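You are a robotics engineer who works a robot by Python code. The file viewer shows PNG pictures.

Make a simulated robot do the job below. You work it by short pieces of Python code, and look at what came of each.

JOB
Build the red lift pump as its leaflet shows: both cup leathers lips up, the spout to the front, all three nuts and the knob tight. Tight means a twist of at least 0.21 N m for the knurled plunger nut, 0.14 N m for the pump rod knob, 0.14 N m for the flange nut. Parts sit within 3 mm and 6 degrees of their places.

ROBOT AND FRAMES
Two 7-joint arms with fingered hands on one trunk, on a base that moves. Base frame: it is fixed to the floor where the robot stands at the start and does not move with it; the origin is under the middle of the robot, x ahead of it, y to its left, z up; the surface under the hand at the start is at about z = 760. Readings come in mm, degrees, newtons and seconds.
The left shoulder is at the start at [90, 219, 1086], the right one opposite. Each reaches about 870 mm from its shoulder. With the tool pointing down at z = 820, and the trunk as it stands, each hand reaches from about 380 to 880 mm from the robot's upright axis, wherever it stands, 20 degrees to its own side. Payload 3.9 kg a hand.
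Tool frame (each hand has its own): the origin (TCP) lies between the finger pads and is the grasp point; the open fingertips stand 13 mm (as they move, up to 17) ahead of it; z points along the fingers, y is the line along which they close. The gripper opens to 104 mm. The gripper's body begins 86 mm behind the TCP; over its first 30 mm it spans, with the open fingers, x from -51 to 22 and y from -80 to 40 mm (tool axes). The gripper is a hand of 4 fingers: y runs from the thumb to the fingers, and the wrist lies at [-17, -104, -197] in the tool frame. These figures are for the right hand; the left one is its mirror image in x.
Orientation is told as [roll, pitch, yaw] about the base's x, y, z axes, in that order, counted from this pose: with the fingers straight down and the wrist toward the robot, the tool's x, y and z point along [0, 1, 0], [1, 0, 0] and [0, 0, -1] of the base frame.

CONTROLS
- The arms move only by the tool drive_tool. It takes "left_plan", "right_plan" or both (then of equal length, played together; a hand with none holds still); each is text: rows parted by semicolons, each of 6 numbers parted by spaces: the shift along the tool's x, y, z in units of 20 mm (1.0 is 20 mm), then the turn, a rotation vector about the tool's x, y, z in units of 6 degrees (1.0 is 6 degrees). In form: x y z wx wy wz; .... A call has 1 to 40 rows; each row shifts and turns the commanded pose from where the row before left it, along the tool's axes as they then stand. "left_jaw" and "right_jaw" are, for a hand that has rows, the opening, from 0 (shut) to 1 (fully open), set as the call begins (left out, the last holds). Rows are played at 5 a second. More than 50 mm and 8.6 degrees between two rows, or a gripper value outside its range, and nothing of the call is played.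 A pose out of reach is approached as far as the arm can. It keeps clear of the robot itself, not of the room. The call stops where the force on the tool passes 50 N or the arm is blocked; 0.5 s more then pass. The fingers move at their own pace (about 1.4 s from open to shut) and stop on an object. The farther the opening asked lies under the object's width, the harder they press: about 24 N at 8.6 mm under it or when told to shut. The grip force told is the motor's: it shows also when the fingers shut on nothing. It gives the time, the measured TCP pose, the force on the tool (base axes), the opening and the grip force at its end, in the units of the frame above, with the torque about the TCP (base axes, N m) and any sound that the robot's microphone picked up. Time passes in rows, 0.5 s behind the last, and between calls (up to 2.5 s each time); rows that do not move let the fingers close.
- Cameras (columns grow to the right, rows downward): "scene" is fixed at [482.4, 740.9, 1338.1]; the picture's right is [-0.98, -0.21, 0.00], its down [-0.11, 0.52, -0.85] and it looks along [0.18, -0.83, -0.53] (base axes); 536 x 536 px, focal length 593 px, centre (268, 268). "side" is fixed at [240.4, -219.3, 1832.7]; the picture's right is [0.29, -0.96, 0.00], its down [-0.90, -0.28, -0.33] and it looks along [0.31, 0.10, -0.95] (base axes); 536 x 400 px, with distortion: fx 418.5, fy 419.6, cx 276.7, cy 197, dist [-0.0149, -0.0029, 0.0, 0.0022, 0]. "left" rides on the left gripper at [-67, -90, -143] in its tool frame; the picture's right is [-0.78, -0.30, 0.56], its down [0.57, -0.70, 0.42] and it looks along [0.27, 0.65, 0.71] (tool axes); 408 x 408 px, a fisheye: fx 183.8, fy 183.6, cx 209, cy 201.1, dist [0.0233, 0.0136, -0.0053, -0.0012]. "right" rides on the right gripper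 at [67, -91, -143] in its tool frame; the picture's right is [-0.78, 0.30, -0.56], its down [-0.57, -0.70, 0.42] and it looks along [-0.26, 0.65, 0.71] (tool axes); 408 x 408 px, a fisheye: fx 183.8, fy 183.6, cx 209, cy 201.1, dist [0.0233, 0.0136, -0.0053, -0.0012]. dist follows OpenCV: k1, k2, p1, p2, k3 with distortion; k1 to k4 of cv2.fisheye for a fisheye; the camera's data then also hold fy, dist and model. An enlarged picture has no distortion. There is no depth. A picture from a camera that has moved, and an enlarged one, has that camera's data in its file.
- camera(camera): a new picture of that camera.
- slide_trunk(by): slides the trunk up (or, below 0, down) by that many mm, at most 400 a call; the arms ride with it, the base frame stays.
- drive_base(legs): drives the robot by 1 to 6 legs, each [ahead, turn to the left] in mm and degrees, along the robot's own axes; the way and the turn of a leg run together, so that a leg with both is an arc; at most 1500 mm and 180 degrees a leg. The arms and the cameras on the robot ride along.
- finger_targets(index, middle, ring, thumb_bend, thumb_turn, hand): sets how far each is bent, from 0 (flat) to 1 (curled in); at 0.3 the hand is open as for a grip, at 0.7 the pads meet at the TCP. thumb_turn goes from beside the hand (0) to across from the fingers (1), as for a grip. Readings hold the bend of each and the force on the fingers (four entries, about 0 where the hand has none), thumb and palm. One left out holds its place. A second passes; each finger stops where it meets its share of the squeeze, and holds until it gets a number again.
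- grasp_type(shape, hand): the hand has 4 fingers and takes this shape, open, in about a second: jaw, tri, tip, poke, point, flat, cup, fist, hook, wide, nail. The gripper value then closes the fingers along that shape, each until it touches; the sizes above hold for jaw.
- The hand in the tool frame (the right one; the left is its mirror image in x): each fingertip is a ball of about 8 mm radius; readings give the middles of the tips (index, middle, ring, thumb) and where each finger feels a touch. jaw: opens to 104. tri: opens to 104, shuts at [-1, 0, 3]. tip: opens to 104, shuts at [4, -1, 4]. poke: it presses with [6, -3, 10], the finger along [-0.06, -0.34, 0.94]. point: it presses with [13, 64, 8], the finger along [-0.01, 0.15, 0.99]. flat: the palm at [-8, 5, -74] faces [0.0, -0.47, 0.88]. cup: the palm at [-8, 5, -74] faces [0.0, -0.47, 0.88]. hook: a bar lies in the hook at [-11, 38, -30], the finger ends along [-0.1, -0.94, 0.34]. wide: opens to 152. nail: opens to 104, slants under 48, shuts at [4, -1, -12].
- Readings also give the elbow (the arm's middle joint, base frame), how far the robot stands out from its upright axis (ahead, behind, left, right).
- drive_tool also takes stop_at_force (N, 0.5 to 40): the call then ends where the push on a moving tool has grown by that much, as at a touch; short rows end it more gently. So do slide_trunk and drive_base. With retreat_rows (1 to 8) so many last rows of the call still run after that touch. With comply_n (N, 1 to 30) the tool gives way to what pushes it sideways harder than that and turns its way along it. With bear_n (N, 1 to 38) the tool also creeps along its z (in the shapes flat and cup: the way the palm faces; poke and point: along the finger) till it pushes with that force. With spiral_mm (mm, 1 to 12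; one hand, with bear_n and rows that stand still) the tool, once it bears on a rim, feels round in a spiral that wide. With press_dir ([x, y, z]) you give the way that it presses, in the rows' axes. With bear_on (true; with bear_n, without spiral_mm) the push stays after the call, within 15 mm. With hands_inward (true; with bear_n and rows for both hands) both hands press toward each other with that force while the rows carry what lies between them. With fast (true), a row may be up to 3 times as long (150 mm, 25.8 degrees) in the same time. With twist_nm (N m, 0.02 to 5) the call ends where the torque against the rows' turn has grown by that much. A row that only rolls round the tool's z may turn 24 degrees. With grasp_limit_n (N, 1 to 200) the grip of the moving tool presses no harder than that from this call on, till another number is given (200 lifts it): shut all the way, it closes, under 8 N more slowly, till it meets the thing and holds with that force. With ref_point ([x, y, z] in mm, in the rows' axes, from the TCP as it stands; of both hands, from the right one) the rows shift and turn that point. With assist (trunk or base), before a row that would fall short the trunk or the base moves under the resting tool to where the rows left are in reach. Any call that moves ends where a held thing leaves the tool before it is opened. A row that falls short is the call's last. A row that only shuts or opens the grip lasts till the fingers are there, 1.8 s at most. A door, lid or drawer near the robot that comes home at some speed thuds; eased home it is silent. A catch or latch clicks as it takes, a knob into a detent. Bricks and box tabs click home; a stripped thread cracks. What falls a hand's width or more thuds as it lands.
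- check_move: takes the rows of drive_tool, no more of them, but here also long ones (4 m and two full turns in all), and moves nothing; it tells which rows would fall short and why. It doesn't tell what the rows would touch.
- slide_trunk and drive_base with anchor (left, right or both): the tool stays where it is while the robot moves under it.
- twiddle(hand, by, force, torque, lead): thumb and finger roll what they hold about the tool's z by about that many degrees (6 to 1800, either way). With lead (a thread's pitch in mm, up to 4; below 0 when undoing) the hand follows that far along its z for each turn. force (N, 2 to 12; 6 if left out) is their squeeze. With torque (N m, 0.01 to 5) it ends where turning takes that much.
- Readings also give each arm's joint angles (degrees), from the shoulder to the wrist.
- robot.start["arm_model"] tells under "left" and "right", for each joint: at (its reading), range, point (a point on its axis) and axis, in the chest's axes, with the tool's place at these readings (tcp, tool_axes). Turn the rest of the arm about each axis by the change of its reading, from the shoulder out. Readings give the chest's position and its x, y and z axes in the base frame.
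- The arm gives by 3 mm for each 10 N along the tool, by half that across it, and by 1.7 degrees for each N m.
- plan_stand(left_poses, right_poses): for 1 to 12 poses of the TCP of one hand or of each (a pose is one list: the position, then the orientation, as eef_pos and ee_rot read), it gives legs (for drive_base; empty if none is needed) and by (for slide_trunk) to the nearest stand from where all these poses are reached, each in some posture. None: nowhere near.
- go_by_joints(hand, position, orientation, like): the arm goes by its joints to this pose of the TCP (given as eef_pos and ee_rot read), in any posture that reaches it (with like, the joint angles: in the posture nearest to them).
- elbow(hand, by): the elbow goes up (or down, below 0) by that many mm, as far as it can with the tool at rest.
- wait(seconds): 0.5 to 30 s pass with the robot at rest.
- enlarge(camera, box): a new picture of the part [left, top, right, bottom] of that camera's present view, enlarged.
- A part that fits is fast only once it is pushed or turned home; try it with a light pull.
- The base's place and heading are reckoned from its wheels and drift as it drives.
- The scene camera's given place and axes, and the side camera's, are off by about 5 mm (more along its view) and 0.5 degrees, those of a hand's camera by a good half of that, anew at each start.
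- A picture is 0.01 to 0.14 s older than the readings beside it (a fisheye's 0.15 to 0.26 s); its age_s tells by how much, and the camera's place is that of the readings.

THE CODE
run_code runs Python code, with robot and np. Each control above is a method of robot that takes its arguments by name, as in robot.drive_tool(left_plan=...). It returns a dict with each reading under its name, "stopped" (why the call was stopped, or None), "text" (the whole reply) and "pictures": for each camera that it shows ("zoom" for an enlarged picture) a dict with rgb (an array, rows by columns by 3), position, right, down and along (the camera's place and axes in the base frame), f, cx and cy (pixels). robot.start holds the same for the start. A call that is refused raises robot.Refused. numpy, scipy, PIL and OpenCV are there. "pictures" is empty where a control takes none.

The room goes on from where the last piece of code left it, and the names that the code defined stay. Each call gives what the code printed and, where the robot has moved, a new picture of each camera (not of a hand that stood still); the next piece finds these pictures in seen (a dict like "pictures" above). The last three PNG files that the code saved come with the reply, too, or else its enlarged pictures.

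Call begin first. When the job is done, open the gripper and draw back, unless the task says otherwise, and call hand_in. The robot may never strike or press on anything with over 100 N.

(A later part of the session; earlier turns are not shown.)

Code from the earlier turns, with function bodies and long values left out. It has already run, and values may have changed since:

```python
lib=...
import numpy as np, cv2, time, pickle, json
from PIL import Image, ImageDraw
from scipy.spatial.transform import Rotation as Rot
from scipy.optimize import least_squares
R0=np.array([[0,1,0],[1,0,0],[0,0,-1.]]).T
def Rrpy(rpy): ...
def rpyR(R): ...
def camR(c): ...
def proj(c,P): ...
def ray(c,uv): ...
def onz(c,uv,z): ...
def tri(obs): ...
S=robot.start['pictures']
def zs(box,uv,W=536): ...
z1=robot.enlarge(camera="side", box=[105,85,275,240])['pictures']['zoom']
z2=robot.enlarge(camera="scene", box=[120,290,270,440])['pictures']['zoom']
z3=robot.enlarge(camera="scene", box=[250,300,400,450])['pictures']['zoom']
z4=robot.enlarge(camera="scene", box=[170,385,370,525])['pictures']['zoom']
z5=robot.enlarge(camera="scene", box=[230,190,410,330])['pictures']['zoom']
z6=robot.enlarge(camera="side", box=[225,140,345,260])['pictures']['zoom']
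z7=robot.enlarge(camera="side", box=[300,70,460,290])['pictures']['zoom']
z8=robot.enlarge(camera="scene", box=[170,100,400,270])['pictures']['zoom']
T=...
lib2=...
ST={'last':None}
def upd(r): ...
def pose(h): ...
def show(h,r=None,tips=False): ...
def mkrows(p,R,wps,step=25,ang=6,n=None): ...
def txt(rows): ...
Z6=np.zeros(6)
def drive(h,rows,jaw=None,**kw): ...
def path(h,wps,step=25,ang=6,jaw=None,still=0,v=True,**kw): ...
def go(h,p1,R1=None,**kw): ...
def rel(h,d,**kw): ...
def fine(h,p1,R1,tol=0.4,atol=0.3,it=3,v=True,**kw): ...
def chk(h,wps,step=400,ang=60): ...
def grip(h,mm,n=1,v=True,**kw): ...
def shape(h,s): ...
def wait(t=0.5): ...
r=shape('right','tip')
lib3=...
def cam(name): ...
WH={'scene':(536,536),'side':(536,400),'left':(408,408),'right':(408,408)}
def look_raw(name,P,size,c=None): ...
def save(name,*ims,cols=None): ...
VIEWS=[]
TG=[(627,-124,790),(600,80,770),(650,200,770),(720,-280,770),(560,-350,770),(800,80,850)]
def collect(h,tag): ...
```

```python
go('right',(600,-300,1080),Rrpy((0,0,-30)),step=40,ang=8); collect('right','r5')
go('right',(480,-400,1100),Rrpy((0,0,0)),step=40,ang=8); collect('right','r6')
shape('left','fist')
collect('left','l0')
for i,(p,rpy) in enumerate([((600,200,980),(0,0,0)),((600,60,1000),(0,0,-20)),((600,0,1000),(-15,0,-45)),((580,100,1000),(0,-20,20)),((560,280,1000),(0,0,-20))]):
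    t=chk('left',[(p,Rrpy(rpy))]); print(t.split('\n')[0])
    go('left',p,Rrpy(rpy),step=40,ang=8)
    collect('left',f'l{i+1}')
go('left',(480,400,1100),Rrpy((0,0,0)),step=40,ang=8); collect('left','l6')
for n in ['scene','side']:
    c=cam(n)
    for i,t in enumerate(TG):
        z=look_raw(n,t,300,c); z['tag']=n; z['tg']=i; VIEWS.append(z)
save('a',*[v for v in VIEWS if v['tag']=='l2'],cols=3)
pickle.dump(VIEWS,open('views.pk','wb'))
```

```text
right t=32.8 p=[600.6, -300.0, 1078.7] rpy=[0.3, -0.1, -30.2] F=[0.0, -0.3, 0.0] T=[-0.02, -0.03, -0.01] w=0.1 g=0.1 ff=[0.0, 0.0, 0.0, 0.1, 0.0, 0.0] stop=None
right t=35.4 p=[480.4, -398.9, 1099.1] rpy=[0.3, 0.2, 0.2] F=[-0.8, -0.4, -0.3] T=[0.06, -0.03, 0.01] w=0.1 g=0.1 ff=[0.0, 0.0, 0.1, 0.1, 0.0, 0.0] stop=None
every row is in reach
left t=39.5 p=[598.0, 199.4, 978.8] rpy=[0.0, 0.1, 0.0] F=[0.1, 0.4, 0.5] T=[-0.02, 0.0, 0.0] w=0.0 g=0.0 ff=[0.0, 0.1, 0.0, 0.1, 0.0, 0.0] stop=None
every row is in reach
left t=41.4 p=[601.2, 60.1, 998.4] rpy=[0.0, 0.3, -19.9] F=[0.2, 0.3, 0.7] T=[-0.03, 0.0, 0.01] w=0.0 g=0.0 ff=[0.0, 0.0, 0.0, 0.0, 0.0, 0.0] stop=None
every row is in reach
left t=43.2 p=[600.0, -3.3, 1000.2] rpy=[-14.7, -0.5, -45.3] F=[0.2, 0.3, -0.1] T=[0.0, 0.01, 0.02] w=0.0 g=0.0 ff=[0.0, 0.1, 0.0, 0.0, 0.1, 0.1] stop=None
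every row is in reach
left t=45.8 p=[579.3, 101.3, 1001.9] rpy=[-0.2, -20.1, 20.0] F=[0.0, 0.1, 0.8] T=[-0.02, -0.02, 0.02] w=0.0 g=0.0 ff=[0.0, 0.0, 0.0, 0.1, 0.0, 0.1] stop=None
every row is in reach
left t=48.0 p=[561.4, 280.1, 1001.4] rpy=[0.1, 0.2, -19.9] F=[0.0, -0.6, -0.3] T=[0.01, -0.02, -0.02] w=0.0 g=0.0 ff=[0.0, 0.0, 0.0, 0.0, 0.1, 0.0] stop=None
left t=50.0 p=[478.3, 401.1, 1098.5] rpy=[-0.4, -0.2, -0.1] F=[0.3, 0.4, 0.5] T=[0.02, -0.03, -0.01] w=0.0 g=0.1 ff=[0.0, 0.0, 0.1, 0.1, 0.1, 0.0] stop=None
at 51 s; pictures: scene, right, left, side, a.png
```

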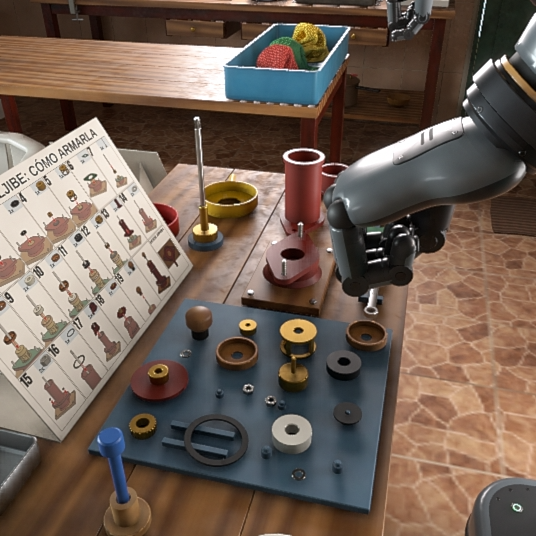

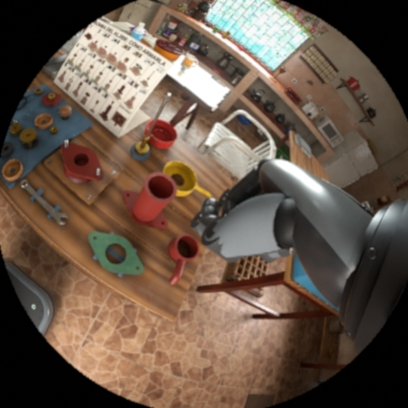

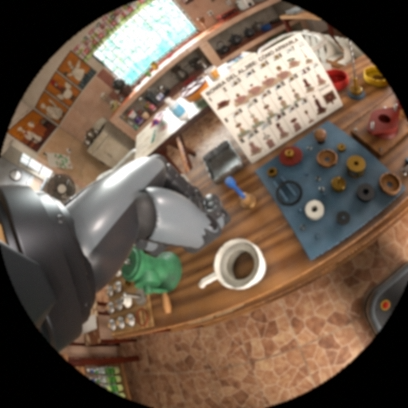

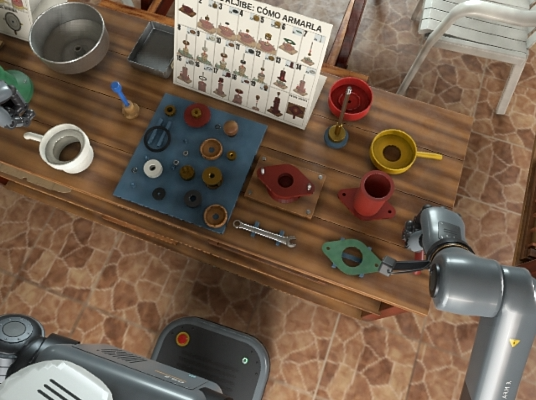

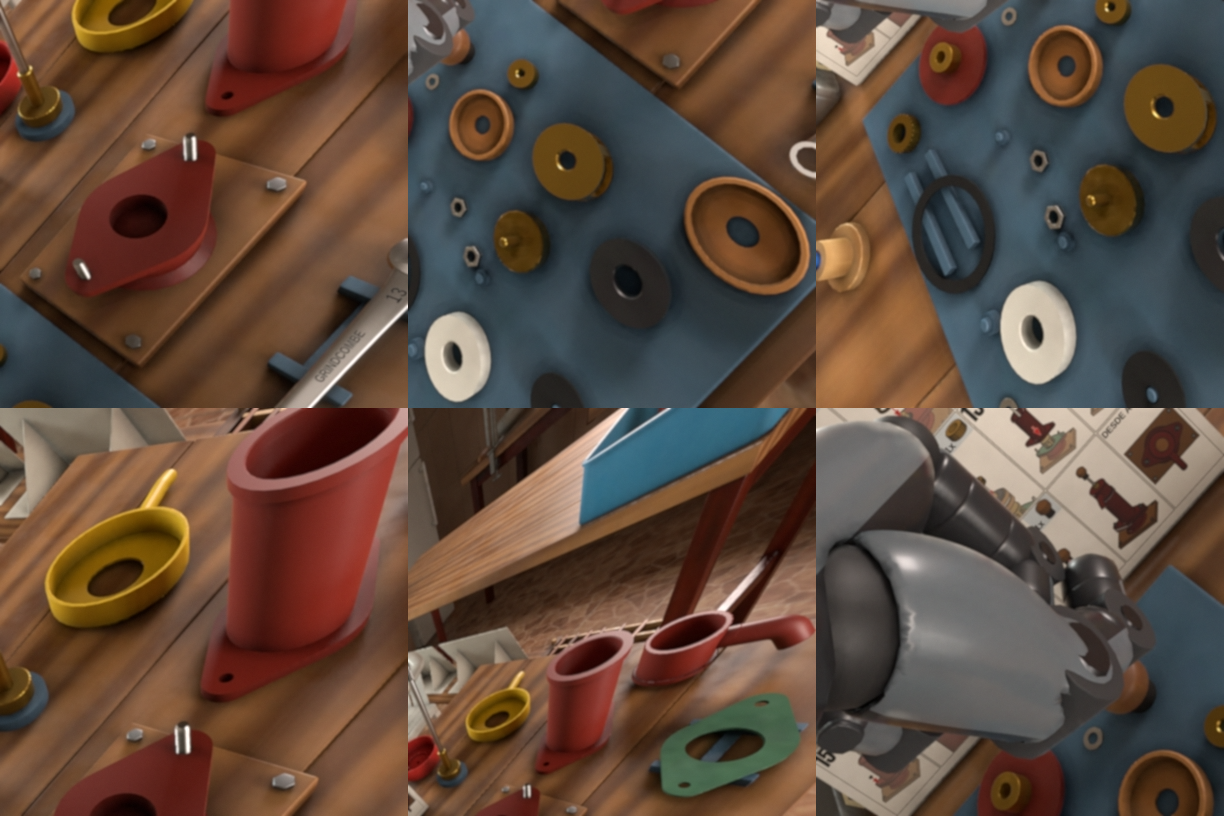

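```python
def ortho(c,ctr,size,res=0.5,z=None):
    n=int(size/res); g=(np.arange(n)-(n-1)/2)*res
    # rows: -x (top is far), cols: -y
    X,Y=np.meshgrid(ctr[0]-g,ctr[1]-g,indexing='ij')
    P=np.stack([X.ravel(),Y.ravel(),np.full(n*n,ctr[2] if z is None else z)],1)
    uv=proj(c,P).astype(np.float32)
    depth=(P-c['position'])@np.array(c['along']); uv[depth<=0]=-10
    uv=uv-OFF
    im=cv2.remap(c['rgb'],uv[:,0].reshape(n,n),uv[:,1].reshape(n,n),cv2.INTER_CUBIC,borderValue=(0,0,0))
    return im,P.reshape(n,n,3),uv.reshape(n,n,2)
OFF=np.float32(0.5)  # pixel centres at +0.5
sift=cv2.SIFT_create(contrastThreshold=0.012)
feats=[]
t0=time.time()
for v in VIEWS:
    ctr=np.array(TG[v['tg']],float); ctr[2]=770
    im,P,uv=ortho(v,ctr,420,0.7)
    H,W=v['rgb'].shape[:2]
    m=((uv[...,0]>2)&(uv[...,0]<W-3)&(uv[...,1]>2)&(uv[...,1]<H-3)).astype(np.uint8)
    m=cv2.erode(m,np.ones((13,13),np.uint8))
    g=cv2.cvtColor(im,cv2.COLOR_RGB2GRAY)
    kp,de=sift.detectAndCompute(g,m)
    if de is None: feats.append(None); continue
    pts=np.array([k.pt for k in kp])-0.25; n=im.shape[0]
    W3=np.stack([ctr[0]-(pts[:,1]-(n-1)/2)*0.7,ctr[1]-(pts[:,0]-(n-1)/2)*0.7,np.full(len(pts),770.)],1)
    sz=np.array([k.size for k in kp]); ok=sz<14
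    feats.append((W3[ok],de[ok],np.array([k.angle for k in kp])[ok]))
print(len(VIEWS),time.time()-t0,[0 if f is None else len(f[0]) for f in feats])
bf=cv2.BFMatcher()
M=[]
for i in range(len(VIEWS)):
    for j in range(i+1,len(VIEWS)):
        if VIEWS[i]['tag']==VIEWS[j]['tag'] or feats[i] is None or feats[j] is None or len(feats[i][0])<3 or len(feats[j][0])<3: continue
        if np.linalg.norm(np.array(TG[VIEWS[i]['tg']][:2])-TG[VIEWS[j]['tg']][:2])>250: continue
        for a,b in bf.knnMatch(feats[i][1],feats[j][1],k=2):
            if a.distance<0.7*b.distance:
                A=feats[i][0][a.queryIdx];B=feats[j][0][a.trainIdx]
                da=(feats[i][2][a.queryIdx]-feats[j][2][a.trainIdx]+180)%360-180
                if np.linalg.norm(A-B)<60 and abs(da)<15: M.append((i,j,A,B))
print(len(M),time.time()-t0)
from collections import Counter
print(Counter((VIEWS[m[0]]['name'],VIEWS[m[1]]['name']) for m in M))
```

```text
88 27.57275652885437 [291, 338, 173, 283, 211, 675, 334, 151, 156, 252, 199, 365, 385, 240, 301, 260, 263, 396, 373, 321, 321, 201, 231, 641, 310, 370, 306, 165, 209, 642, 328, 168, 244, 346, 190, 183, 213, 180, 264, 215, 222, 242, 158, 614, 88, 221, 287, 124, 486, 201, 200, 275, 150, 129, 325, 286, 233, 135, 202, 146, 323, 173, 293, 269, 410, 139, 221, 242, 161, 149, 417, 90, 211, 232, 139, 397, 594, 545, 422, 521, 414, 1093, 115, 152, 188, 55, 131, 566]
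14473 39.17129325866699
Counter({('right', 'right'): 6599, ('left', 'left'): 4319, ('right', 'left'): 2390, ('right', 'side'): 584, ('left', 'side'): 473, ('left', 'scene'): 76, ('right', 'scene'): 18, ('scene', 'side'): 14})
at 51 s; pictures: none, as the robot has not moved
```

```python
names=['left','right','scene','side']
tags=sorted(set(v['tag'] for v in VIEWS))
tagcam={v['tag']:v for v in VIEWS}
I=np.array([tags.index(VIEWS[m[0]]['tag']) for m in M]); J=np.array([tags.index(VIEWS[m[1]]['tag']) for m in M])
def camray(v,P):
    d=camR(v)@(P-v['position']); return d/np.linalg.norm(d)
DA=np.array([camray(VIEWS[m[0]],m[2]) for m in M]); DB=np.array([camray(VIEWS[m[1]],m[3]) for m in M])
def orth(R):
    U,S_,Vt=np.linalg.svd(R); return U@Vt
C0=np.array([tagcam[t]['position'] for t in tags]); RR0=np.array([orth(camR(tagcam[t])).T for t in tags]); NI=np.array([names.index(tagcam[t]['name']) for t in tags])
nt=len(tags)
def poses(x):
    d=x[:24].reshape(4,6)[NI]+x[24:].reshape(nt,6)
    R=RR0@Rot.from_rotvec(np.radians(d[:,3:])).as_matrix(); C=C0+np.einsum('nij,nj->ni',RR0,d[:,:3])
    return C,R
def epi(x,sel):
    C,R=poses(x)
    a=np.einsum('nij,nj->ni',R[I[sel]],DA[sel]); b=np.einsum('nij,nj->ni',R[J[sel]],DB[sel])
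    n=np.cross(a,b); n/=np.linalg.norm(n,axis=1)[:,None]
    return np.einsum('ni,ni->n',n,C[J[sel]]-C[I[sel]])
prior=np.r_[[3,3,3,.3,.3,.3]*2,[5,5,8,.5,.5,.5]*2,np.concatenate([[.3,.3,.3,.05,.05,.05] if NI[k]<2 else [1e-3]*6 for k in range(nt)])]
x=np.zeros(24+6*nt); sel=np.ones(len(M),bool)
for it,(sg,th) in enumerate([(3,8),(1,3),(0.5,1.5),(0.5,1.2)]):
    f=lambda x: np.r_[np.arcsinh(epi(x,sel)/sg)/4,x/prior]
    x=least_squares(f,x,x_scale=prior).x
    e=epi(x,np.ones(len(M),bool)); sel=np.abs(e)<th
    print(it,sel.sum(),np.median(np.abs(e)))
print(x[:24].reshape(4,6)); 
for t,d in zip(tags,x[24:].reshape(nt,6)): print(t,d)
print('before',np.median(np.abs(epi(x*0,sel))))
for a in range(4):
    for b in range(a,4):
        s=((NI[I]==a)&(NI[J]==b))|((NI[I]==b)&(NI[J]==a))
        if s.sum(): print(names[a],names[b],s.sum(),(s&sel).sum(),np.median(np.abs(e[s])))
```

```text
0 14026 0.45718701787743043
1 13441 0.35262441074010553
2 12449 0.32863603383078477
3 11968 0.32997687769261574
[[-2.22  0.06 -2.22  0.01  0.02  0.11]
 [-2.69 -2.61  5.05  0.12 -0.05 -0.02]
 [-2.12 -0.98  0.28 -0.26  0.03  0.6 ]
 [-1.21 -1.48  0.22  0.2  -0.57 -0.3 ]]
l0 [-0.05  0.38  0.13 -0.09 -0.02  0.03]
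l1 [-0.14 -0.05 -0.25  0.03 -0.05  0.01]
l2 [ 0.07 -0.16 -0.28  0.05  0.05  0.07]
l3 [ 0.11 -0.29  0.16  0.08  0.02 -0.02]
l4 [ 0.15  0.12  0.02 -0.05  0.01 -0.05]
l5 [-0.2   0.13  0.32 -0.06 -0.03  0.03]
l6 [ 0.05 -0.13 -0.12  0.04  0.01 -0.07]
r0 [ 0.24 -0.45  0.25  0.05  0.04  0.05]
r1 [-0.11 -0.09 -0.09  0.04 -0.04 -0.04]
r2 [ 0.15  0.07 -0.    0.02  0.03 -0.02]
r3 [-0.26  0.13 -0.33  0.02 -0.02 -0.04]
r4 [ 0.05  0.01  0.55 -0.02  0.01  0.  ]
r5 [-0.24  0.2  -0.22 -0.07 -0.05  0.02]
r6 [ 0.14  0.11 -0.1  -0.04  0.03  0.03]
scene [-0. -0.  0. -0.  0.  0.]
side [-0. -0.  0.  0. -0. -0.]
before 1.1703304259212874
left left 4319 3651 0.285266342304876
left right 2390 1821 0.4404455333458843
left scene 76 50 0.7715749312831406
left side 473 393 0.4013279698955188
right right 6599 5602 0.31515991029322166
right scene 18 11 0.5574263254411136
right side 584 429 0.44085364377301006
scene side 14 11 0.5503184673747157
at 51 s; pictures: none, as the robot has not moved
```

```python
CAL={n:x[:24].reshape(4,6)[i].copy() for i,n in enumerate(names)}
PV={t:d.copy() for t,d in zip(tags,x[24:].reshape(nt,6))}
lib4=r'''
def orth(R):
    U,S_,Vt=np.linalg.svd(R); return U@Vt
def fix(c,name=None,extra=None):
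    name=name or c['name']; d=CAL[name]+(0 if extra is None else extra)
    R=orth(camR(c)).T; o=dict(c)
    o['position']=np.array(c['position'])+R@d[:3]; R=R@Rot.from_rotvec(np.radians(d[3:])).as_matrix()
    o['right'],o['down'],o['along']=R.T; o['name']=name; o['raw']={k:c[k] for k in('position','right','down','along')}
    return o
def look(name,P,size,c=None):
    z=look_raw(name,P,size,c)
    return None if z is None else fix(z)
def ortho(c,ctr,size,res=0.5,z=None):
    n=int(size/res); g=(np.arange(n)-(n-1)/2)*res
    X,Y=np.meshgrid(ctr[0]-g,ctr[1]-g,indexing='ij')
    P=np.stack([X.ravel(),Y.ravel(),np.full(n*n,ctr[2] if z is None else z)],1)
    uv=proj(c,P).astype(np.float32)
    depth=(P-c['position'])@np.array(c['along']); uv[depth<=0]=-10
    uv=uv-np.float32(0.5)
    im=cv2.remap(c['rgb'],uv[:,0].reshape(n,n),uv[:,1].reshape(n,n),cv2.INTER_CUBIC,borderValue=(0,0,0))
    return im,P.reshape(n,n,3),uv.reshape(n,n,2)
def virt(c,P,size,n=400,up=(0,0,1),gain=1.0):
    # upright virtual pinhole view aimed at P
    P=np.array(P,float); a=P-c['position']; d=np.linalg.norm(a); a/=d
    r=np.cross(a,up); r/=np.linalg.norm(r); dn=np.cross(a,r); f=n*d/size
    o={'position':c['position'],'right':r,'down':dn,'along':a,'f':f,'cx':n/2,'cy':n/2,'name':c.get('name')}
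    u,v=np.meshgrid(np.arange(n)+.5,np.arange(n)+.5)
    D=a+((u-n/2)/f)[...,None]*r+((v-n/2)/f)[...,None]*dn
    uv=(proj(c,c['position']+D.reshape(-1,3)*100)-0.5).astype(np.float32)
    im=cv2.remap(c['rgb'],uv[:,0].reshape(n,n),uv[:,1].reshape(n,n),cv2.INTER_CUBIC,borderValue=(0,0,0))
    if gain!=1: im=(255*(im/255.)**(1/gain)).astype(np.uint8)
    o['rgb']=im; return o
def circ(ctr,r,n=72,axis=None):
    t=np.arange(n)*2*np.pi/n; e1=np.array([1.,0,0]); e2=np.array([0,1.,0])
    if axis is not None:
        a=np.array(axis,float)/np.linalg.norm(axis); e1=e1-a*(a@e1); e1/=np.linalg.norm(e1); e2=np.cross(a,e1)
    return np.array(ctr,float)+r*(np.cos(t)[:,None]*e1+np.sin(t)[:,None]*e2)
def draw(c,circles=(),pts=(),lines=(),col=(0,255,0),dots=True):
    im=np.ascontiguousarray(c['rgb']).copy()
    for cc in circles:
        uv=proj(c,circ(cc[0],cc[1],48 if cc[1]>8 else 20,cc[2] if len(cc)>2 else None))-0.5
        for q in uv:
            if np.all(np.abs(q)<5000): cv2.circle(im,(int(q[0]*16),int(q[1]*16)),10,col,-1,cv2.LINE_AA,4)
    for p in pts:
        q=proj(c,p)[0]-0.5
        if np.all(np.abs(q)<5000): cv2.drawMarker(im,(int(round(q[0])),int(round(q[1]))),(0,255,255),cv2.MARKER_CROSS,9,1)
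    for a,b in lines:
        q=proj(c,[a,b])-0.5; cv2.line(im,tuple(int(k*16) for k in q[0]),tuple(int(k*16) for k in q[1]),(255,255,0),1,cv2.LINE_AA,4)
    return im
def edges(c,ctr,r,w,n=60,axis=None):
    ctr=np.array(ctr,float); U=circ((0,0,0),1,n,axis); s=np.linspace(-w-.6,w+.6,int(2*(w+.6)/0.1)+1)
    P=ctr+U[:,None,:]*(r+s)[None,:,None]
    uv=(proj(c,P.reshape(-1,3))-0.5).astype(np.float32).reshape(n,len(s),2)
    H,W=c['rgb'].shape[:2]
    ok=np.all((uv[...,0]>1)&(uv[...,0]<W-2)&(uv[...,1]>1)&(uv[...,1]<H-2),1)
    im=cv2.remap(np.sqrt(c['rgb'].astype(np.float32)),uv[...,0],uv[...,1],cv2.INTER_CUBIC)
    from scipy.ndimage import gaussian_filter1d
    g=np.linalg.norm(gaussian_filter1d(im,2.5,axis=1,order=1),axis=2)[:,6:-6]
    k=g.argmax(1); st=g.max(1); ok&=(k>0)&(k<g.shape[1]-1)&(st>0.03)
    return P[np.arange(n),k+6][ok],st[ok]
def fitc(views,ctr,r,ws=(3,2,1.2,0.8),fixz=False,fixr=False,axis=None,v=True):
    q=np.r_[np.array(ctr,float),r]
    ax=np.array([0,0,1.]) if axis is None else np.array(axis,float)/np.linalg.norm(axis)
    for w in ws:
        Cs=[];Ds=[];Ws=[];Is=[]
        for i,c in enumerate(views):
            P,st=edges(c,q[:3],q[3],w,axis=axis)
            if len(P)<8: continue
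            D=P-c['position']; Cs.append(np.tile(c['position'],(len(P),1))); Ds.append(D); Ws.append(np.minimum(st/0.12,1)); Is+= [i]*len(P)
        C=np.vstack(Cs);D=np.vstack(Ds);Wt=np.concatenate(Ws); q0=q.copy()
        def res(q):
            X=C+D*(((q[:3]-C)@ax)/(D@ax))[:,None]
            return np.linalg.norm(X-q[:3],axis=1)-q[3]
        q=least_squares(lambda q:np.r_[res(q)*Wt,(q[2]-ctr[2])*(100 if fixz else .01),(q[3]-r)*(100 if fixr else .01)],q,loss='cauchy',f_scale=0.25).x
    e=res(q)
    if v: print('fit',q,'n',len(e),'med',round(float(np.median(np.abs(e))),2))
    return q
'''
open('lib4.py','w').write(lib4); exec(lib4)
FV=[fix(v,extra=PV[v['tag']]) for v in VIEWS]
def best(P,n=8,V=None):
    out={}
    for v in (V or FV):
        uv=proj(v,P)[0]; H,W=v['rgb'].shape[:2]
        if not(40<uv[0]<W-40 and 40<uv[1]<H-40): continue
        d=np.array(P)-v['position']; s=v['f']/(d@v['along'])*(-d[2]/np.linalg.norm(d))
        if s>out.get(v['tag'],(0,))[0]: out[v['tag']]=(s,v)
    return [v for s,v in sorted(out.values(),key=lambda a:-a[0])[:n]]
for n in ['scene','side']: print(n,CAL[n])
for k,v in T.items():
    nm=lambda c:'side' if c['position'][2]>1500 else 'scene'
    print(k,*tri([(fix(c,nm(c)),uv) for c,uv in v]))
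save('a',*[ortho(v,(627,-124,812),200,0.5)[0] for v in best((627,-124,812),6)],cols=3)
```

```text
scene [-2.12 -0.98  0.28 -0.26  0.03  0.6 ]
side [-1.21 -1.48  0.22  0.2  -0.57 -0.3 ]
weight [665.    56.17 786.72] [0.37, 0.37]
cup1 [666.79 116.07 777.39] [0.7, 0.7]
cup2 [489.21  37.61 776.32] [0.31, 0.31]
cage [585.34  78.87 806.23] [1.19, 1.19]
black [515.33 111.78 788.84] [0.32, 0.32]
disc [501.23 203.44 786.27] [0.53, 0.53]
white [564.32 247.46 789.83] [0.56, 0.56]
nut1 [634.56 181.13 781.23] [0.65, 0.65]
nut2 [600.99 195.66 780.5 ] [0.25, 0.25]
wash1 [740.65 125.89 776.21] [0.48, 0.48]
wash2 [547.44 298.97 774.66] [0.79, 0.79]
lid [755.03 191.4  799.46] [0.57, 0.57]
seat [579.34 152.83 818.92] [0.86, 0.86]
basehole [ 627.2  -111.33  816.34] [0.99, 0.99]
studL [629.59 -47.73 841.81] [0.58, 0.58]
studR [ 624.45 -174.67  840.5 ] [0.65, 0.65]
rodtop [ 810.98 -203.58 1011.18] [0.83, 0.83]
head [ 594.77 -479.1   819.13] [2.57, 2.57]
at 51 s; pictures: a.png
```

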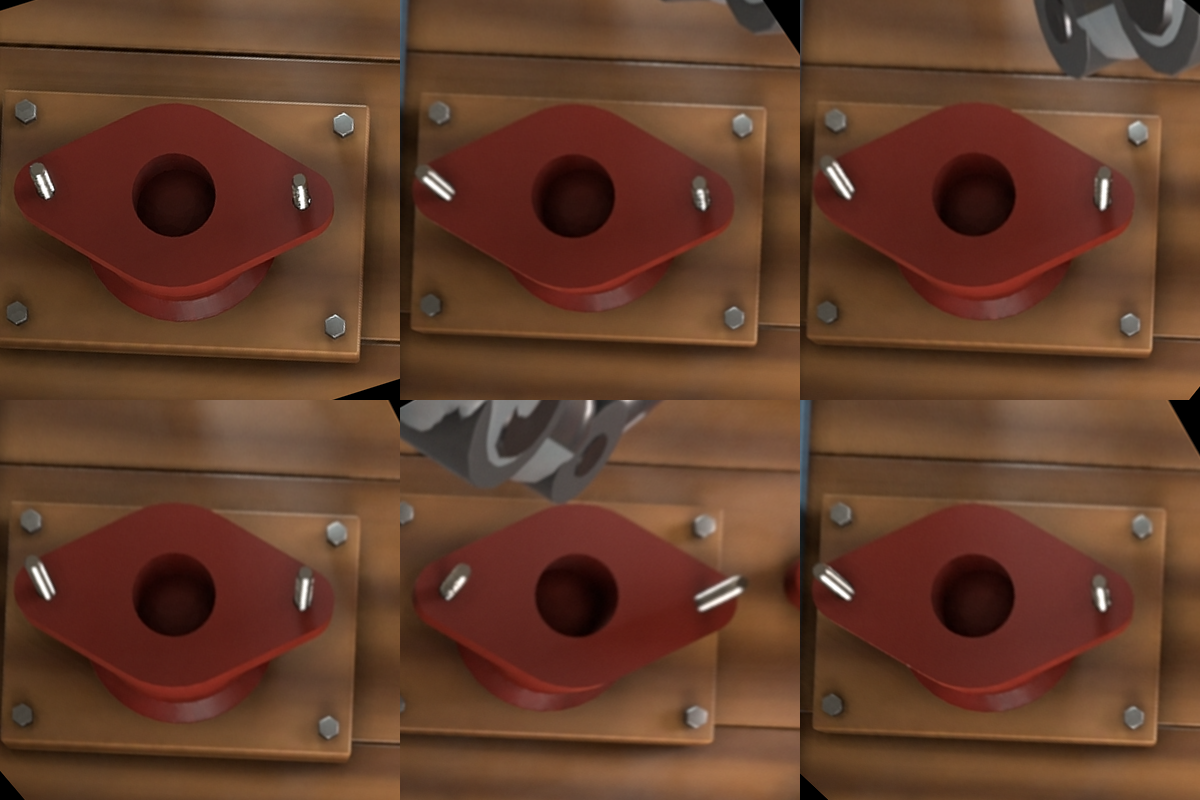

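```python
PT={}
G={'basehole':((629,-111.3,814),20.7),'weight':((665,56.2,786),10),'cup1':((666.8,116,786),27),'cup2':((489.2,37.6,786),27),'cage':((585.3,78.9,805),22),
'black':((515.3,111.8,788),20),'disc':((501.2,203.4,784),15),'white':((564.3,247.5,790),21),'seat':((579.3,152.8,795),18),'lid':((755,191.4,789),35),
'wash1':((740.6,125.9,775),8),'wash2':((547.4,299,775),8)}
csc=cam('scene'); csd=cam('side')
ims=[]; ZV={}
for k,(p,r) in G.items():
    a=look('scene',p,110,csc); b=look('side',p,150,csd); ZV[k]=[a,b]
    ims.append(virt(a,p,90,300,gain=1.3))
save('a',*ims,cols=4)
ims=[]
for k,(p,r) in G.items():
    ims.append(ortho(ZV[k][1],p,90,0.3)[0])
save('b',*ims,cols=4)
```

```text
at 51 s; pictures: a.png, b.png
```

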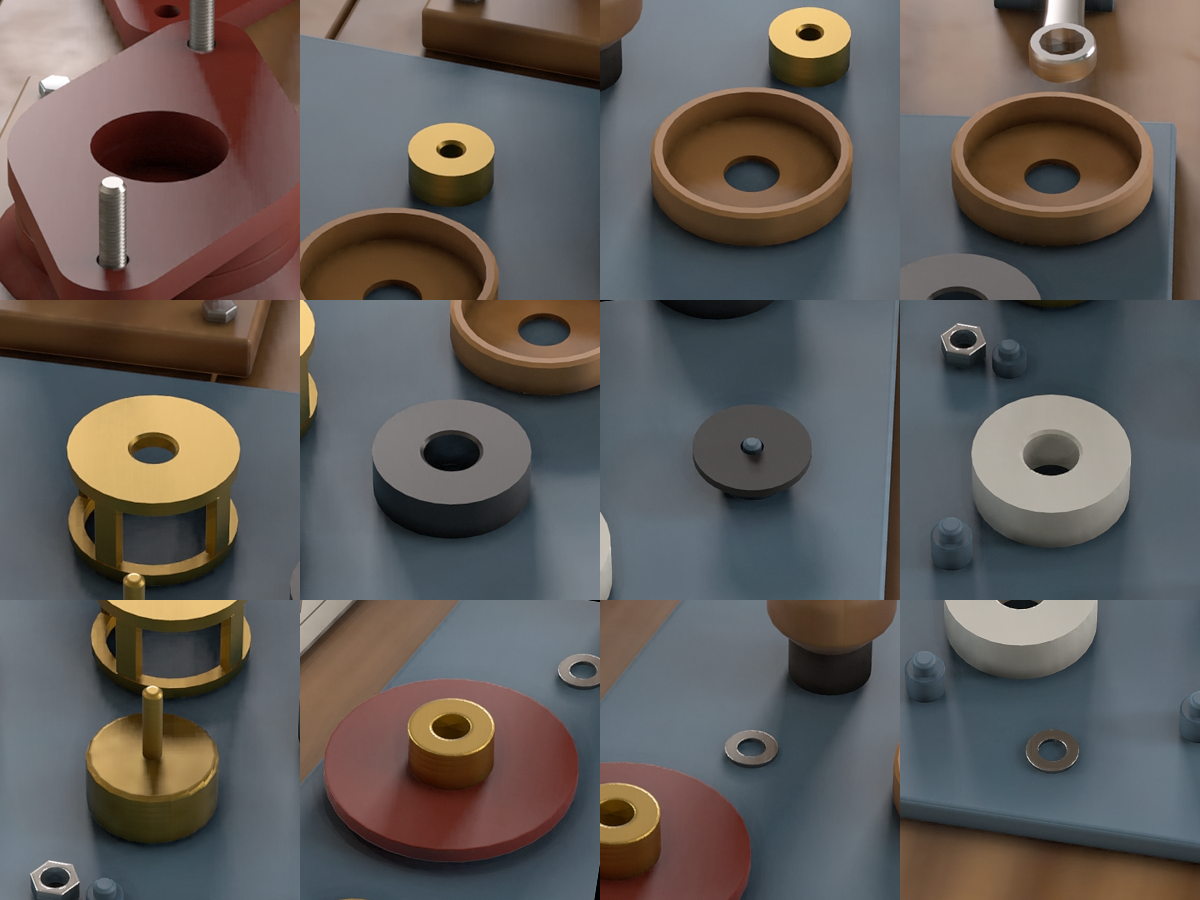

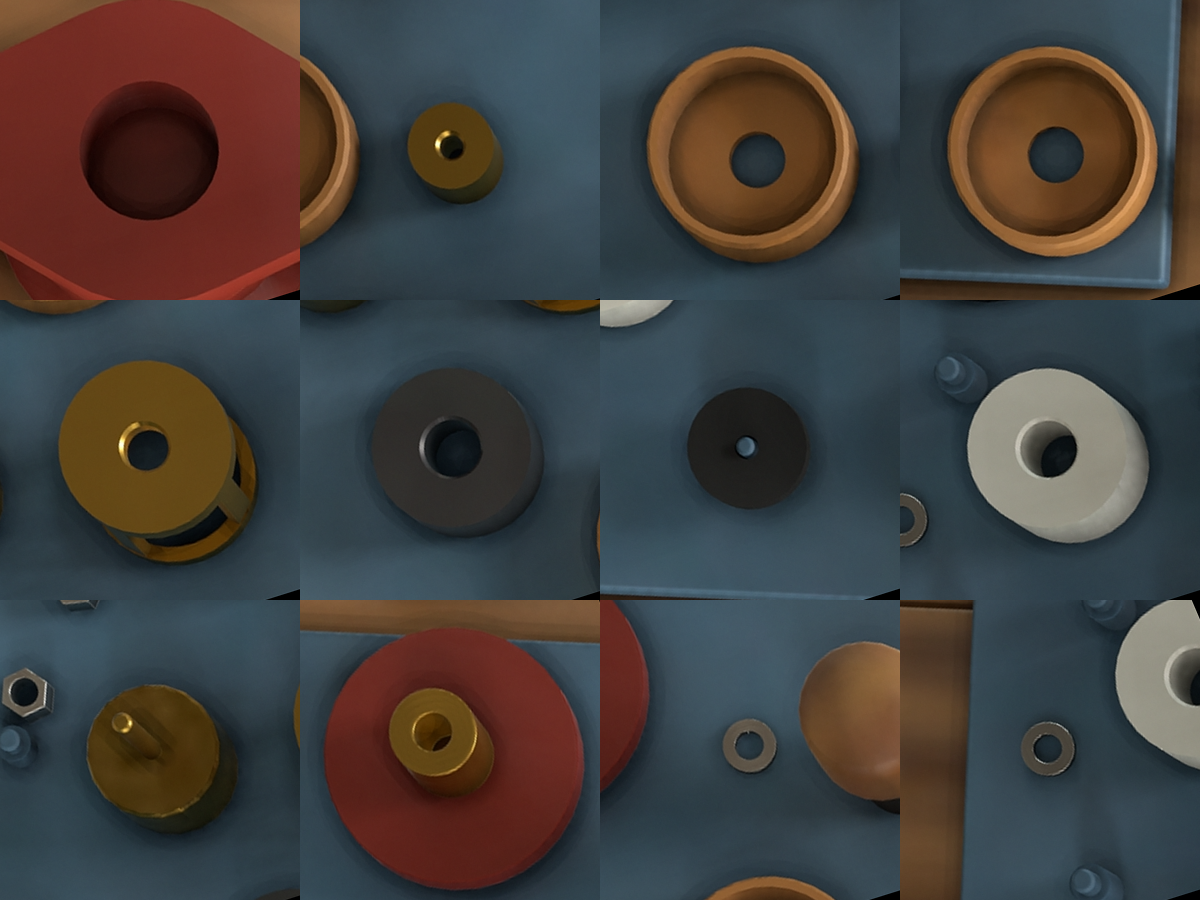

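```python
G={'basehole':((628,-111.3,815),20.7),'weight':((665,56.2,786),13),'cup1':((666.8,116,787),27),'cup2':((489.2,37.6,787),27),'cage':((585.3,78.9,805),26),
'black':((515.3,111.8,788),24),'disc':((501.2,203.4,784),18),'white':((564.3,247.5,790),24),'seat':((579.3,152.8,794),19.5),'lid':((755,191.4,799),12.5),
'wash1':((740.6,125.9,775),8),'wash2':((547.4,299,775),8)}
ims=[]
for k,(p,r) in G.items():
    V=best(p,6)+ZV[k]; print(k,end=' ')
    q=fitc(V,p,r,ws=(2,1.5,1,0.7)); PT[k]=q
    print('   hand only',end=' '); fitc([v for v in V if v['name'] in('left','right')],q[:3],q[3],ws=(1,.7))
    ims.append(draw(virt(ZV[k][0],p,90,300,gain=1.3),[(q[:3],q[3])]))
save('a',*ims,cols=4)
G2={'kn':((735,265,785),14),'knob':((740,80,810),18),'ring':((650,290,782),36),'rodfoot':((811,-204,790),19),'cyl':((660,-345,910),33),'head':((595,-479,819),35),'gask':((495,-335,772),27)}
ims=[];ims2=[]
for k,(p,r) in G2.items():
    a=look('scene',p,170,csc); b=look('side',p,240,csd); ZV[k]=[a,b]
    ims.append(draw(virt(a,p,160,300,gain=1.3),[(p,r)])); ims2.append(draw(virt(b,p,160,300,up=(1,0,0)),[(p,r)]))
save('b',*ims[:4],*ims2[:4],*ims[4:],ims[0]*0,*ims2[4:],cols=4)
```

```text
basehole fit [ 628.08 -111.28  815.33   20.61] n 401 med 0.15
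   hand only fit [ 628.23 -111.24  814.92   20.52] n 237 med 0.14
weight fit [666.77  56.54 783.95  12.88] n 386 med 0.15
   hand only fit [666.64  56.55 783.99  12.85] n 235 med 0.14
cup1 fit [668.11 117.14 785.68  26.6 ] n 387 med 0.17
   hand only fit [668.07 117.19 785.75  26.5 ] n 212 med 0.11
cup2 fit [490.12  38.59 785.11  26.56] n 376 med 0.17
   hand only fit [490.1   38.55 785.27  26.5 ] n 289 med 0.15
cage fit [585.41  79.98 806.68  26.09] n 354 med 0.21
   hand only fit [585.66  80.19 805.84  26.23] n 216 med 0.16
black fit [516.28 111.96 786.54  23.88] n 419 med 0.17
   hand only fit [516.26 112.04 786.38  23.87] n 278 med 0.21
disc fit [500.96 203.69 785.7   18.07] n 269 med 0.25
   hand only fit [501.92 204.11 784.1   17.83] n 146 med 0.16
white fit [564.93 248.7  789.66  24.08] n 358 med 0.24
   hand only fit [565.32 249.07 788.75  24.23] n 201 med 0.16
seat fit [580.28 153.29 790.31  19.85] n 408 med 0.24
   hand only fit [580.01 153.38 790.46  19.74] n 262 med 0.26
lid fit [754.89 192.41 799.36  13.3 ] n 369 med 0.23
   hand only fit [756.31 193.04 797.29  13.57] n 206 med 0.2
wash1 fit [741.34 125.88 775.87   8.1 ] n 391 med 0.16
   hand only fit [742.13 126.23 774.55   8.17] n 238 med 0.13
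wash2 fit [547.47 299.34 775.7    8.12] n 277 med 0.17
   hand only fit [550.05 309.36 765.17   8.44] n 83 med 0.11
at 51 s; pictures: a.png, b.png
```

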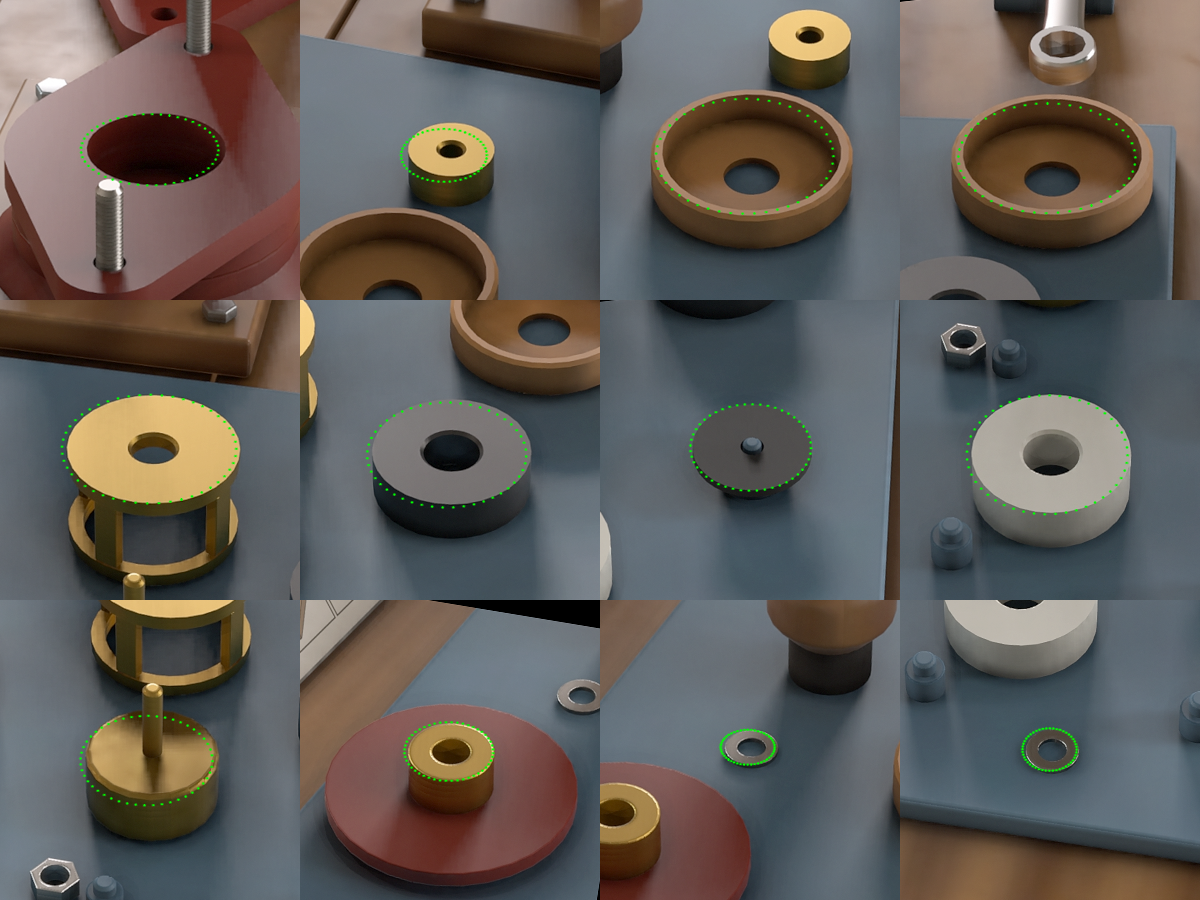

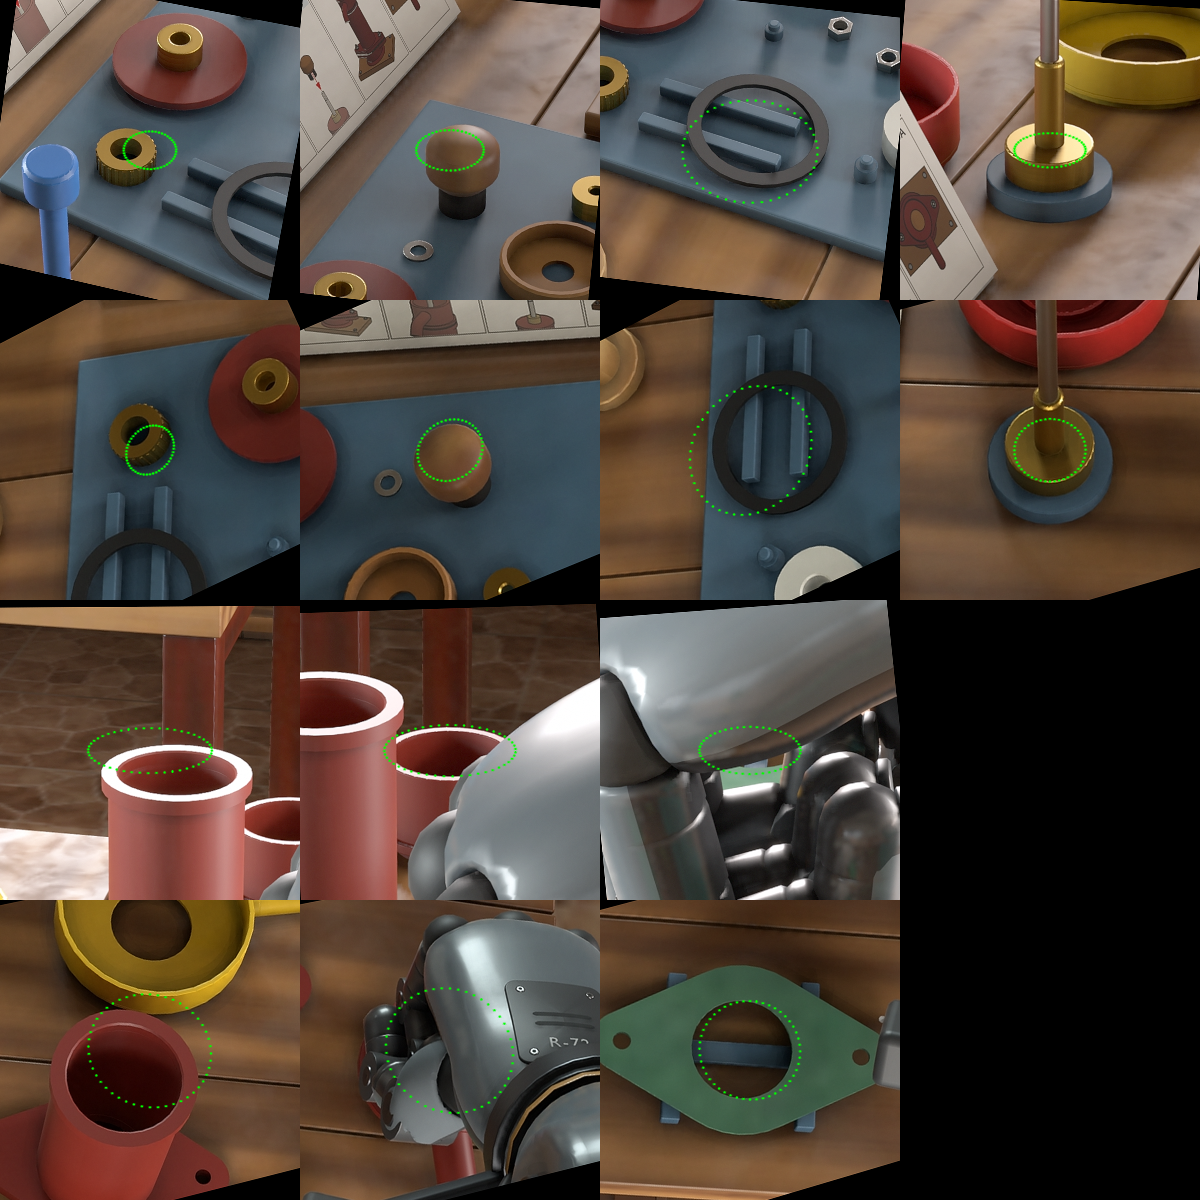

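```python
def unfix(c):
    o=dict(c); o.update(c['raw']); return o
for k in ZV:
    for v in ZV[k]: v['tag']=v['name']
G={'basehole':PT['basehole'],'weight':PT['weight'],'cup1':PT['cup1'],'cup2':PT['cup2'],'cage':PT['cage'],'black':PT['black'],'white':PT['white'],'wash1':PT['wash1'],'wash2':PT['wash2'],'disc':PT['disc'],
 'gask':np.r_[495.5,-331,773,26.6],'cyl':np.r_[648,-332,900,31]}
print(tri([(virt(ZV['cyl'][0],G2['cyl'][0],160,300),(177,172)),(virt(ZV['cyl'][1],G2['cyl'][0],160,300,up=(1,0,0)),(125,177))]))
G['cyl'][:3]=tri([(virt(ZV['cyl'][0],G2['cyl'][0],160,300),(177,172)),(virt(ZV['cyl'][1],G2['cyl'][0],160,300,up=(1,0,0)),(125,177))])[0]
G['cyl']=fitc(best(G['cyl'][:3],6)+ZV['cyl'],G['cyl'][:3],31)
G['gask']=fitc(best(G['gask'][:3],6)+ZV['gask'][1:],G['gask'][:3],26.6)
keys=list(G); Q=np.array([G[k] for k in keys])
def refix():
    global FV
    FV=[fix(v,extra=PV[v['tag']]) for v in VIEWS]
    for k in ZV: ZV[k]=[fix(unfix(v)) for v in ZV[k]]
for it,w in enumerate([2,1.3,0.9,0.7]):
    ti=[];ci=[];DD=[];WW=[]
    for j,k in enumerate(keys):
        for v in best(Q[j,:3],9)+ZV[k]:
            if k=='gask' and v['name']=='scene' and v is ZV[k][0]: continue
            P,st=edges(v,Q[j,:3],Q[j,3],w if v['name']=='scene' else min(w,1.0))
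            if len(P)<15: continue
            D=(P-v['position'])@camR(v).T
            DD.append(D); WW.append(np.minimum(st/.12,1)); ti+=[tags.index(v['tag'])]*len(P); ci+=[j]*len(P)
    DD=np.vstack(DD);WW=np.concatenate(WW);ti=np.array(ti);ci=np.array(ci); nx=len(x)
    def cres(y):
        C,R=poses(y[:nx]); q=y[nx:].reshape(-1,4)[ci]; D=np.einsum('nij,nj->ni',R[ti],DD); C=C[ti]
        X=C+D*((q[:,2]-C[:,2])/D[:,2])[:,None]
        return np.linalg.norm(X-q[:,:3],axis=1)-q[:,3]
    f=lambda y: np.r_[np.arcsinh(epi(y[:nx],sel)/.5)/5,np.arcsinh(cres(y)/.2)*WW/3,y[:nx]/prior]
    y=least_squares(f,np.r_[x,Q.ravel()],x_scale=np.r_[prior,np.ones(Q.size)],max_nfev=12).x
    x=y[:nx]; Q=y[nx:].reshape(-1,4)
    CAL={n:x[:24].reshape(4,6)[i].copy() for i,n in enumerate(names)}
    PV={t:d.copy() for t,d in zip(tags,x[24:].reshape(nt,6))}; refix()
    e=cres(y); print(it,[round(float(np.median(np.abs(e[NI[ti]==a]))),2) for a in range(4)])
print(x[:24].reshape(4,6))
for k,q in zip(keys,Q): PT[k]=q.copy(); print(k,q)
save('a',*[draw(virt(ZV[k][0],PT[k][:3],90,300,gain=1.3),[(PT[k][:3],PT[k][3])]) for k in keys],cols=4)
```

```text
(array([ 644.71, -332.29,  903.99]), [1.32, 1.32])
fit [ 645.74 -331.86  903.11   30.57] n 383 med 0.15
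fit [ 493.82 -329.9   778.29   26.42] n 393 med 0.15
0 [0.17, 0.14, 0.14, 0.14]
1 [0.17, 0.13, 0.12, 0.13]
2 [0.19, 0.11, 0.11, 0.12]
3 [0.16, 0.14, 0.14, 0.15]
[[-2.19 -0.32 -2.44 -0.03  0.04  0.07]
 [-2.8  -2.94  4.91  0.1  -0.03 -0.04]
 [-3.12 -1.38 -0.19 -0.32 -0.03  0.41]
 [ 1.21 -2.24  1.22  0.16 -0.7  -0.31]]
basehole [ 628.26 -111.08  815.07   20.57]
weight [666.21  56.23 785.13  12.92]
cup1 [667.76 116.87 786.26  26.57]
cup2 [489.96  38.3  786.1   26.55]
cage [585.64  80.04 806.06  26.06]
black [516.11 111.68 787.15  23.89]
white [564.91 248.65 789.59  24.05]
wash1 [741.84 126.09 774.88   8.12]
wash2 [547.61 299.7  774.98   8.08]
disc [501.65 203.67 785.27  17.88]
gask [ 493.95 -329.84  778.58   26.38]
cyl [ 646.38 -332.1   902.35   30.71]
at 51 s; pictures: a.png
```

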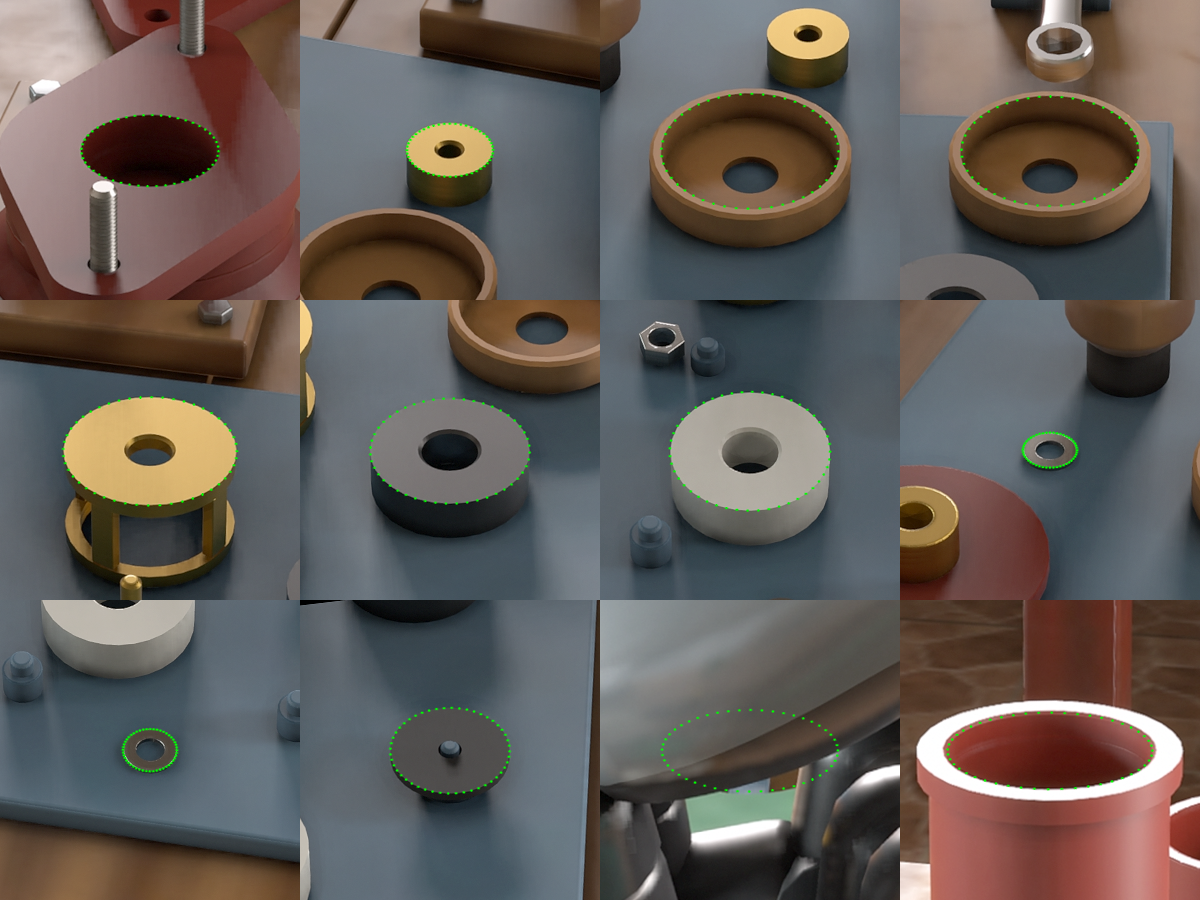

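```python
lib5=r'''
AM=robot.start['arm_model']
def fk(h,q,cz=None,full=False):
    m=AM[h]; r=ST['last']; c=np.array(r['chest position'],float); A=np.array(r['chest axes'],float).T
    if cz is not None: c[2]=cz
    R=np.eye(3); t=np.zeros(3); pts=[];axs=[]
    for i in range(7):
        p=np.array(m['point'][i]); a=np.array(m['axis'][i]); a=a/np.linalg.norm(a)
        pts.append(A@(R@p+t)+c); axs.append(A@R@a)
        Ri=Rot.from_rotvec(a*np.radians(q[i]-m['at'][i])).as_matrix()
        t=R@(p-Ri@p)+t; R=R@Ri
    P=A@(R@np.array(m['tcp'])+t)+c; RT=A@R@orth(np.array(m['tool_axes']).T)
    return (P,RT,np.array(pts),np.array(axs)) if full else (P,RT)
def ik(h,p,R,q0=None,cz=None,it=60,wmid=0.15):
    q=np.array(q0 if q0 is not None else ST['last'][h+'_joint angles'],float); rg=np.array(AM[h]['range']); mid=rg.mean(1); half=(rg[:,1]-rg[:,0])/2
    for k in range(it):
        P,RT,pts,ax=fk(h,q,cz,True)
        e=np.r_[(np.array(p)-P)/200,Rot.from_matrix(R@RT.T).as_rotvec()]
        Jm=np.vstack([np.cross(ax,P-pts).T/200,ax.T]); Ji=Jm.T@np.linalg.inv(Jm@Jm.T+1e-3*np.eye(6))
        u=(q-mid)/half; dq=Ji@e+(np.eye(7)-Ji@Jm)@(-wmid*u**5*(k<it-10))
        s=np.abs(dq).max(); dq*=min(1,0.3/max(s,1e-9)); q=np.clip(q+np.degrees(dq),rg[:,0]+2,rg[:,1]-2)
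    P,RT,pts,ax=fk(h,q,cz,True)
    err=np.linalg.norm(P-p)+3*np.degrees(Rot.from_matrix(R@RT.T).magnitude())
    return q,err,float(np.min(np.minimum(q-rg[:,0],rg[:,1]-q))),pts[3]
def Rt(h,yaw,tilt=0,pitch=0):
    # hand tilted so that world-up leaves on the index side
    s=1 if h=='right' else -1
    return Rrpy((0,0,yaw))@Rot.from_euler('y',-s*tilt,degrees=True).as_matrix()@Rot.from_euler('x',pitch,degrees=True).as_matrix()
'''
open('lib5.py','w').write(lib5); exec(lib5)
for h in ['left','right']:
    P,R=fk(h,ST['last'][h+'_joint angles']); print(h,ST['last'][h+'_joint angles'],P,rpyR(R),pose(h)[0])
    print('up in tool',Rt(h,0,30).T@[0,0,1],rpyR(Rt(h,0,30)))
print(ST['last']['chest position'])
# rod, studs
a=look('scene',(811,-204,890),300,csc); b=look('side',(811,-204,890),300,csd)
va=virt(a,(811,-204,890),290,800,gain=1.2)
c=look('scene',(811,-204,800),110,csc); vc=virt(c,(811,-204,805),100,500,gain=1.2)
d=look('scene',(811,-204,1000),110,csc); vd=virt(d,(811,-204,1000),100,500,gain=1.2)
save('a',draw(vc,pts=[(812,-204,z) for z in range(760,860,10)]),draw(vd,pts=[(812,-204,z) for z in range(960,1030,10)]))
```

```text
left [40.6, 134.7, -24.9, 120.0, 121.8, -54.9, 20.5] [ 477.97  401.11 1098.24] [-0.2  -0.12 -0.17] [ 478.6  400.7 1098.3]
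up in tool [ 0.5   0.   -0.87] [30.  0.  0.]
right [13.2, 89.9, 25.5, 97.2, -91.6, 91.6, -169.4] [ 478.96 -398.93 1099.79] [0.29 0.22 0.06] [ 480.2 -398.7 1099.2]
up in tool [-0.5   0.   -0.87] [-30.   0.   0.]
[-0.5, -0.3, 1071.5]
at 51 s; pictures: a.png
```

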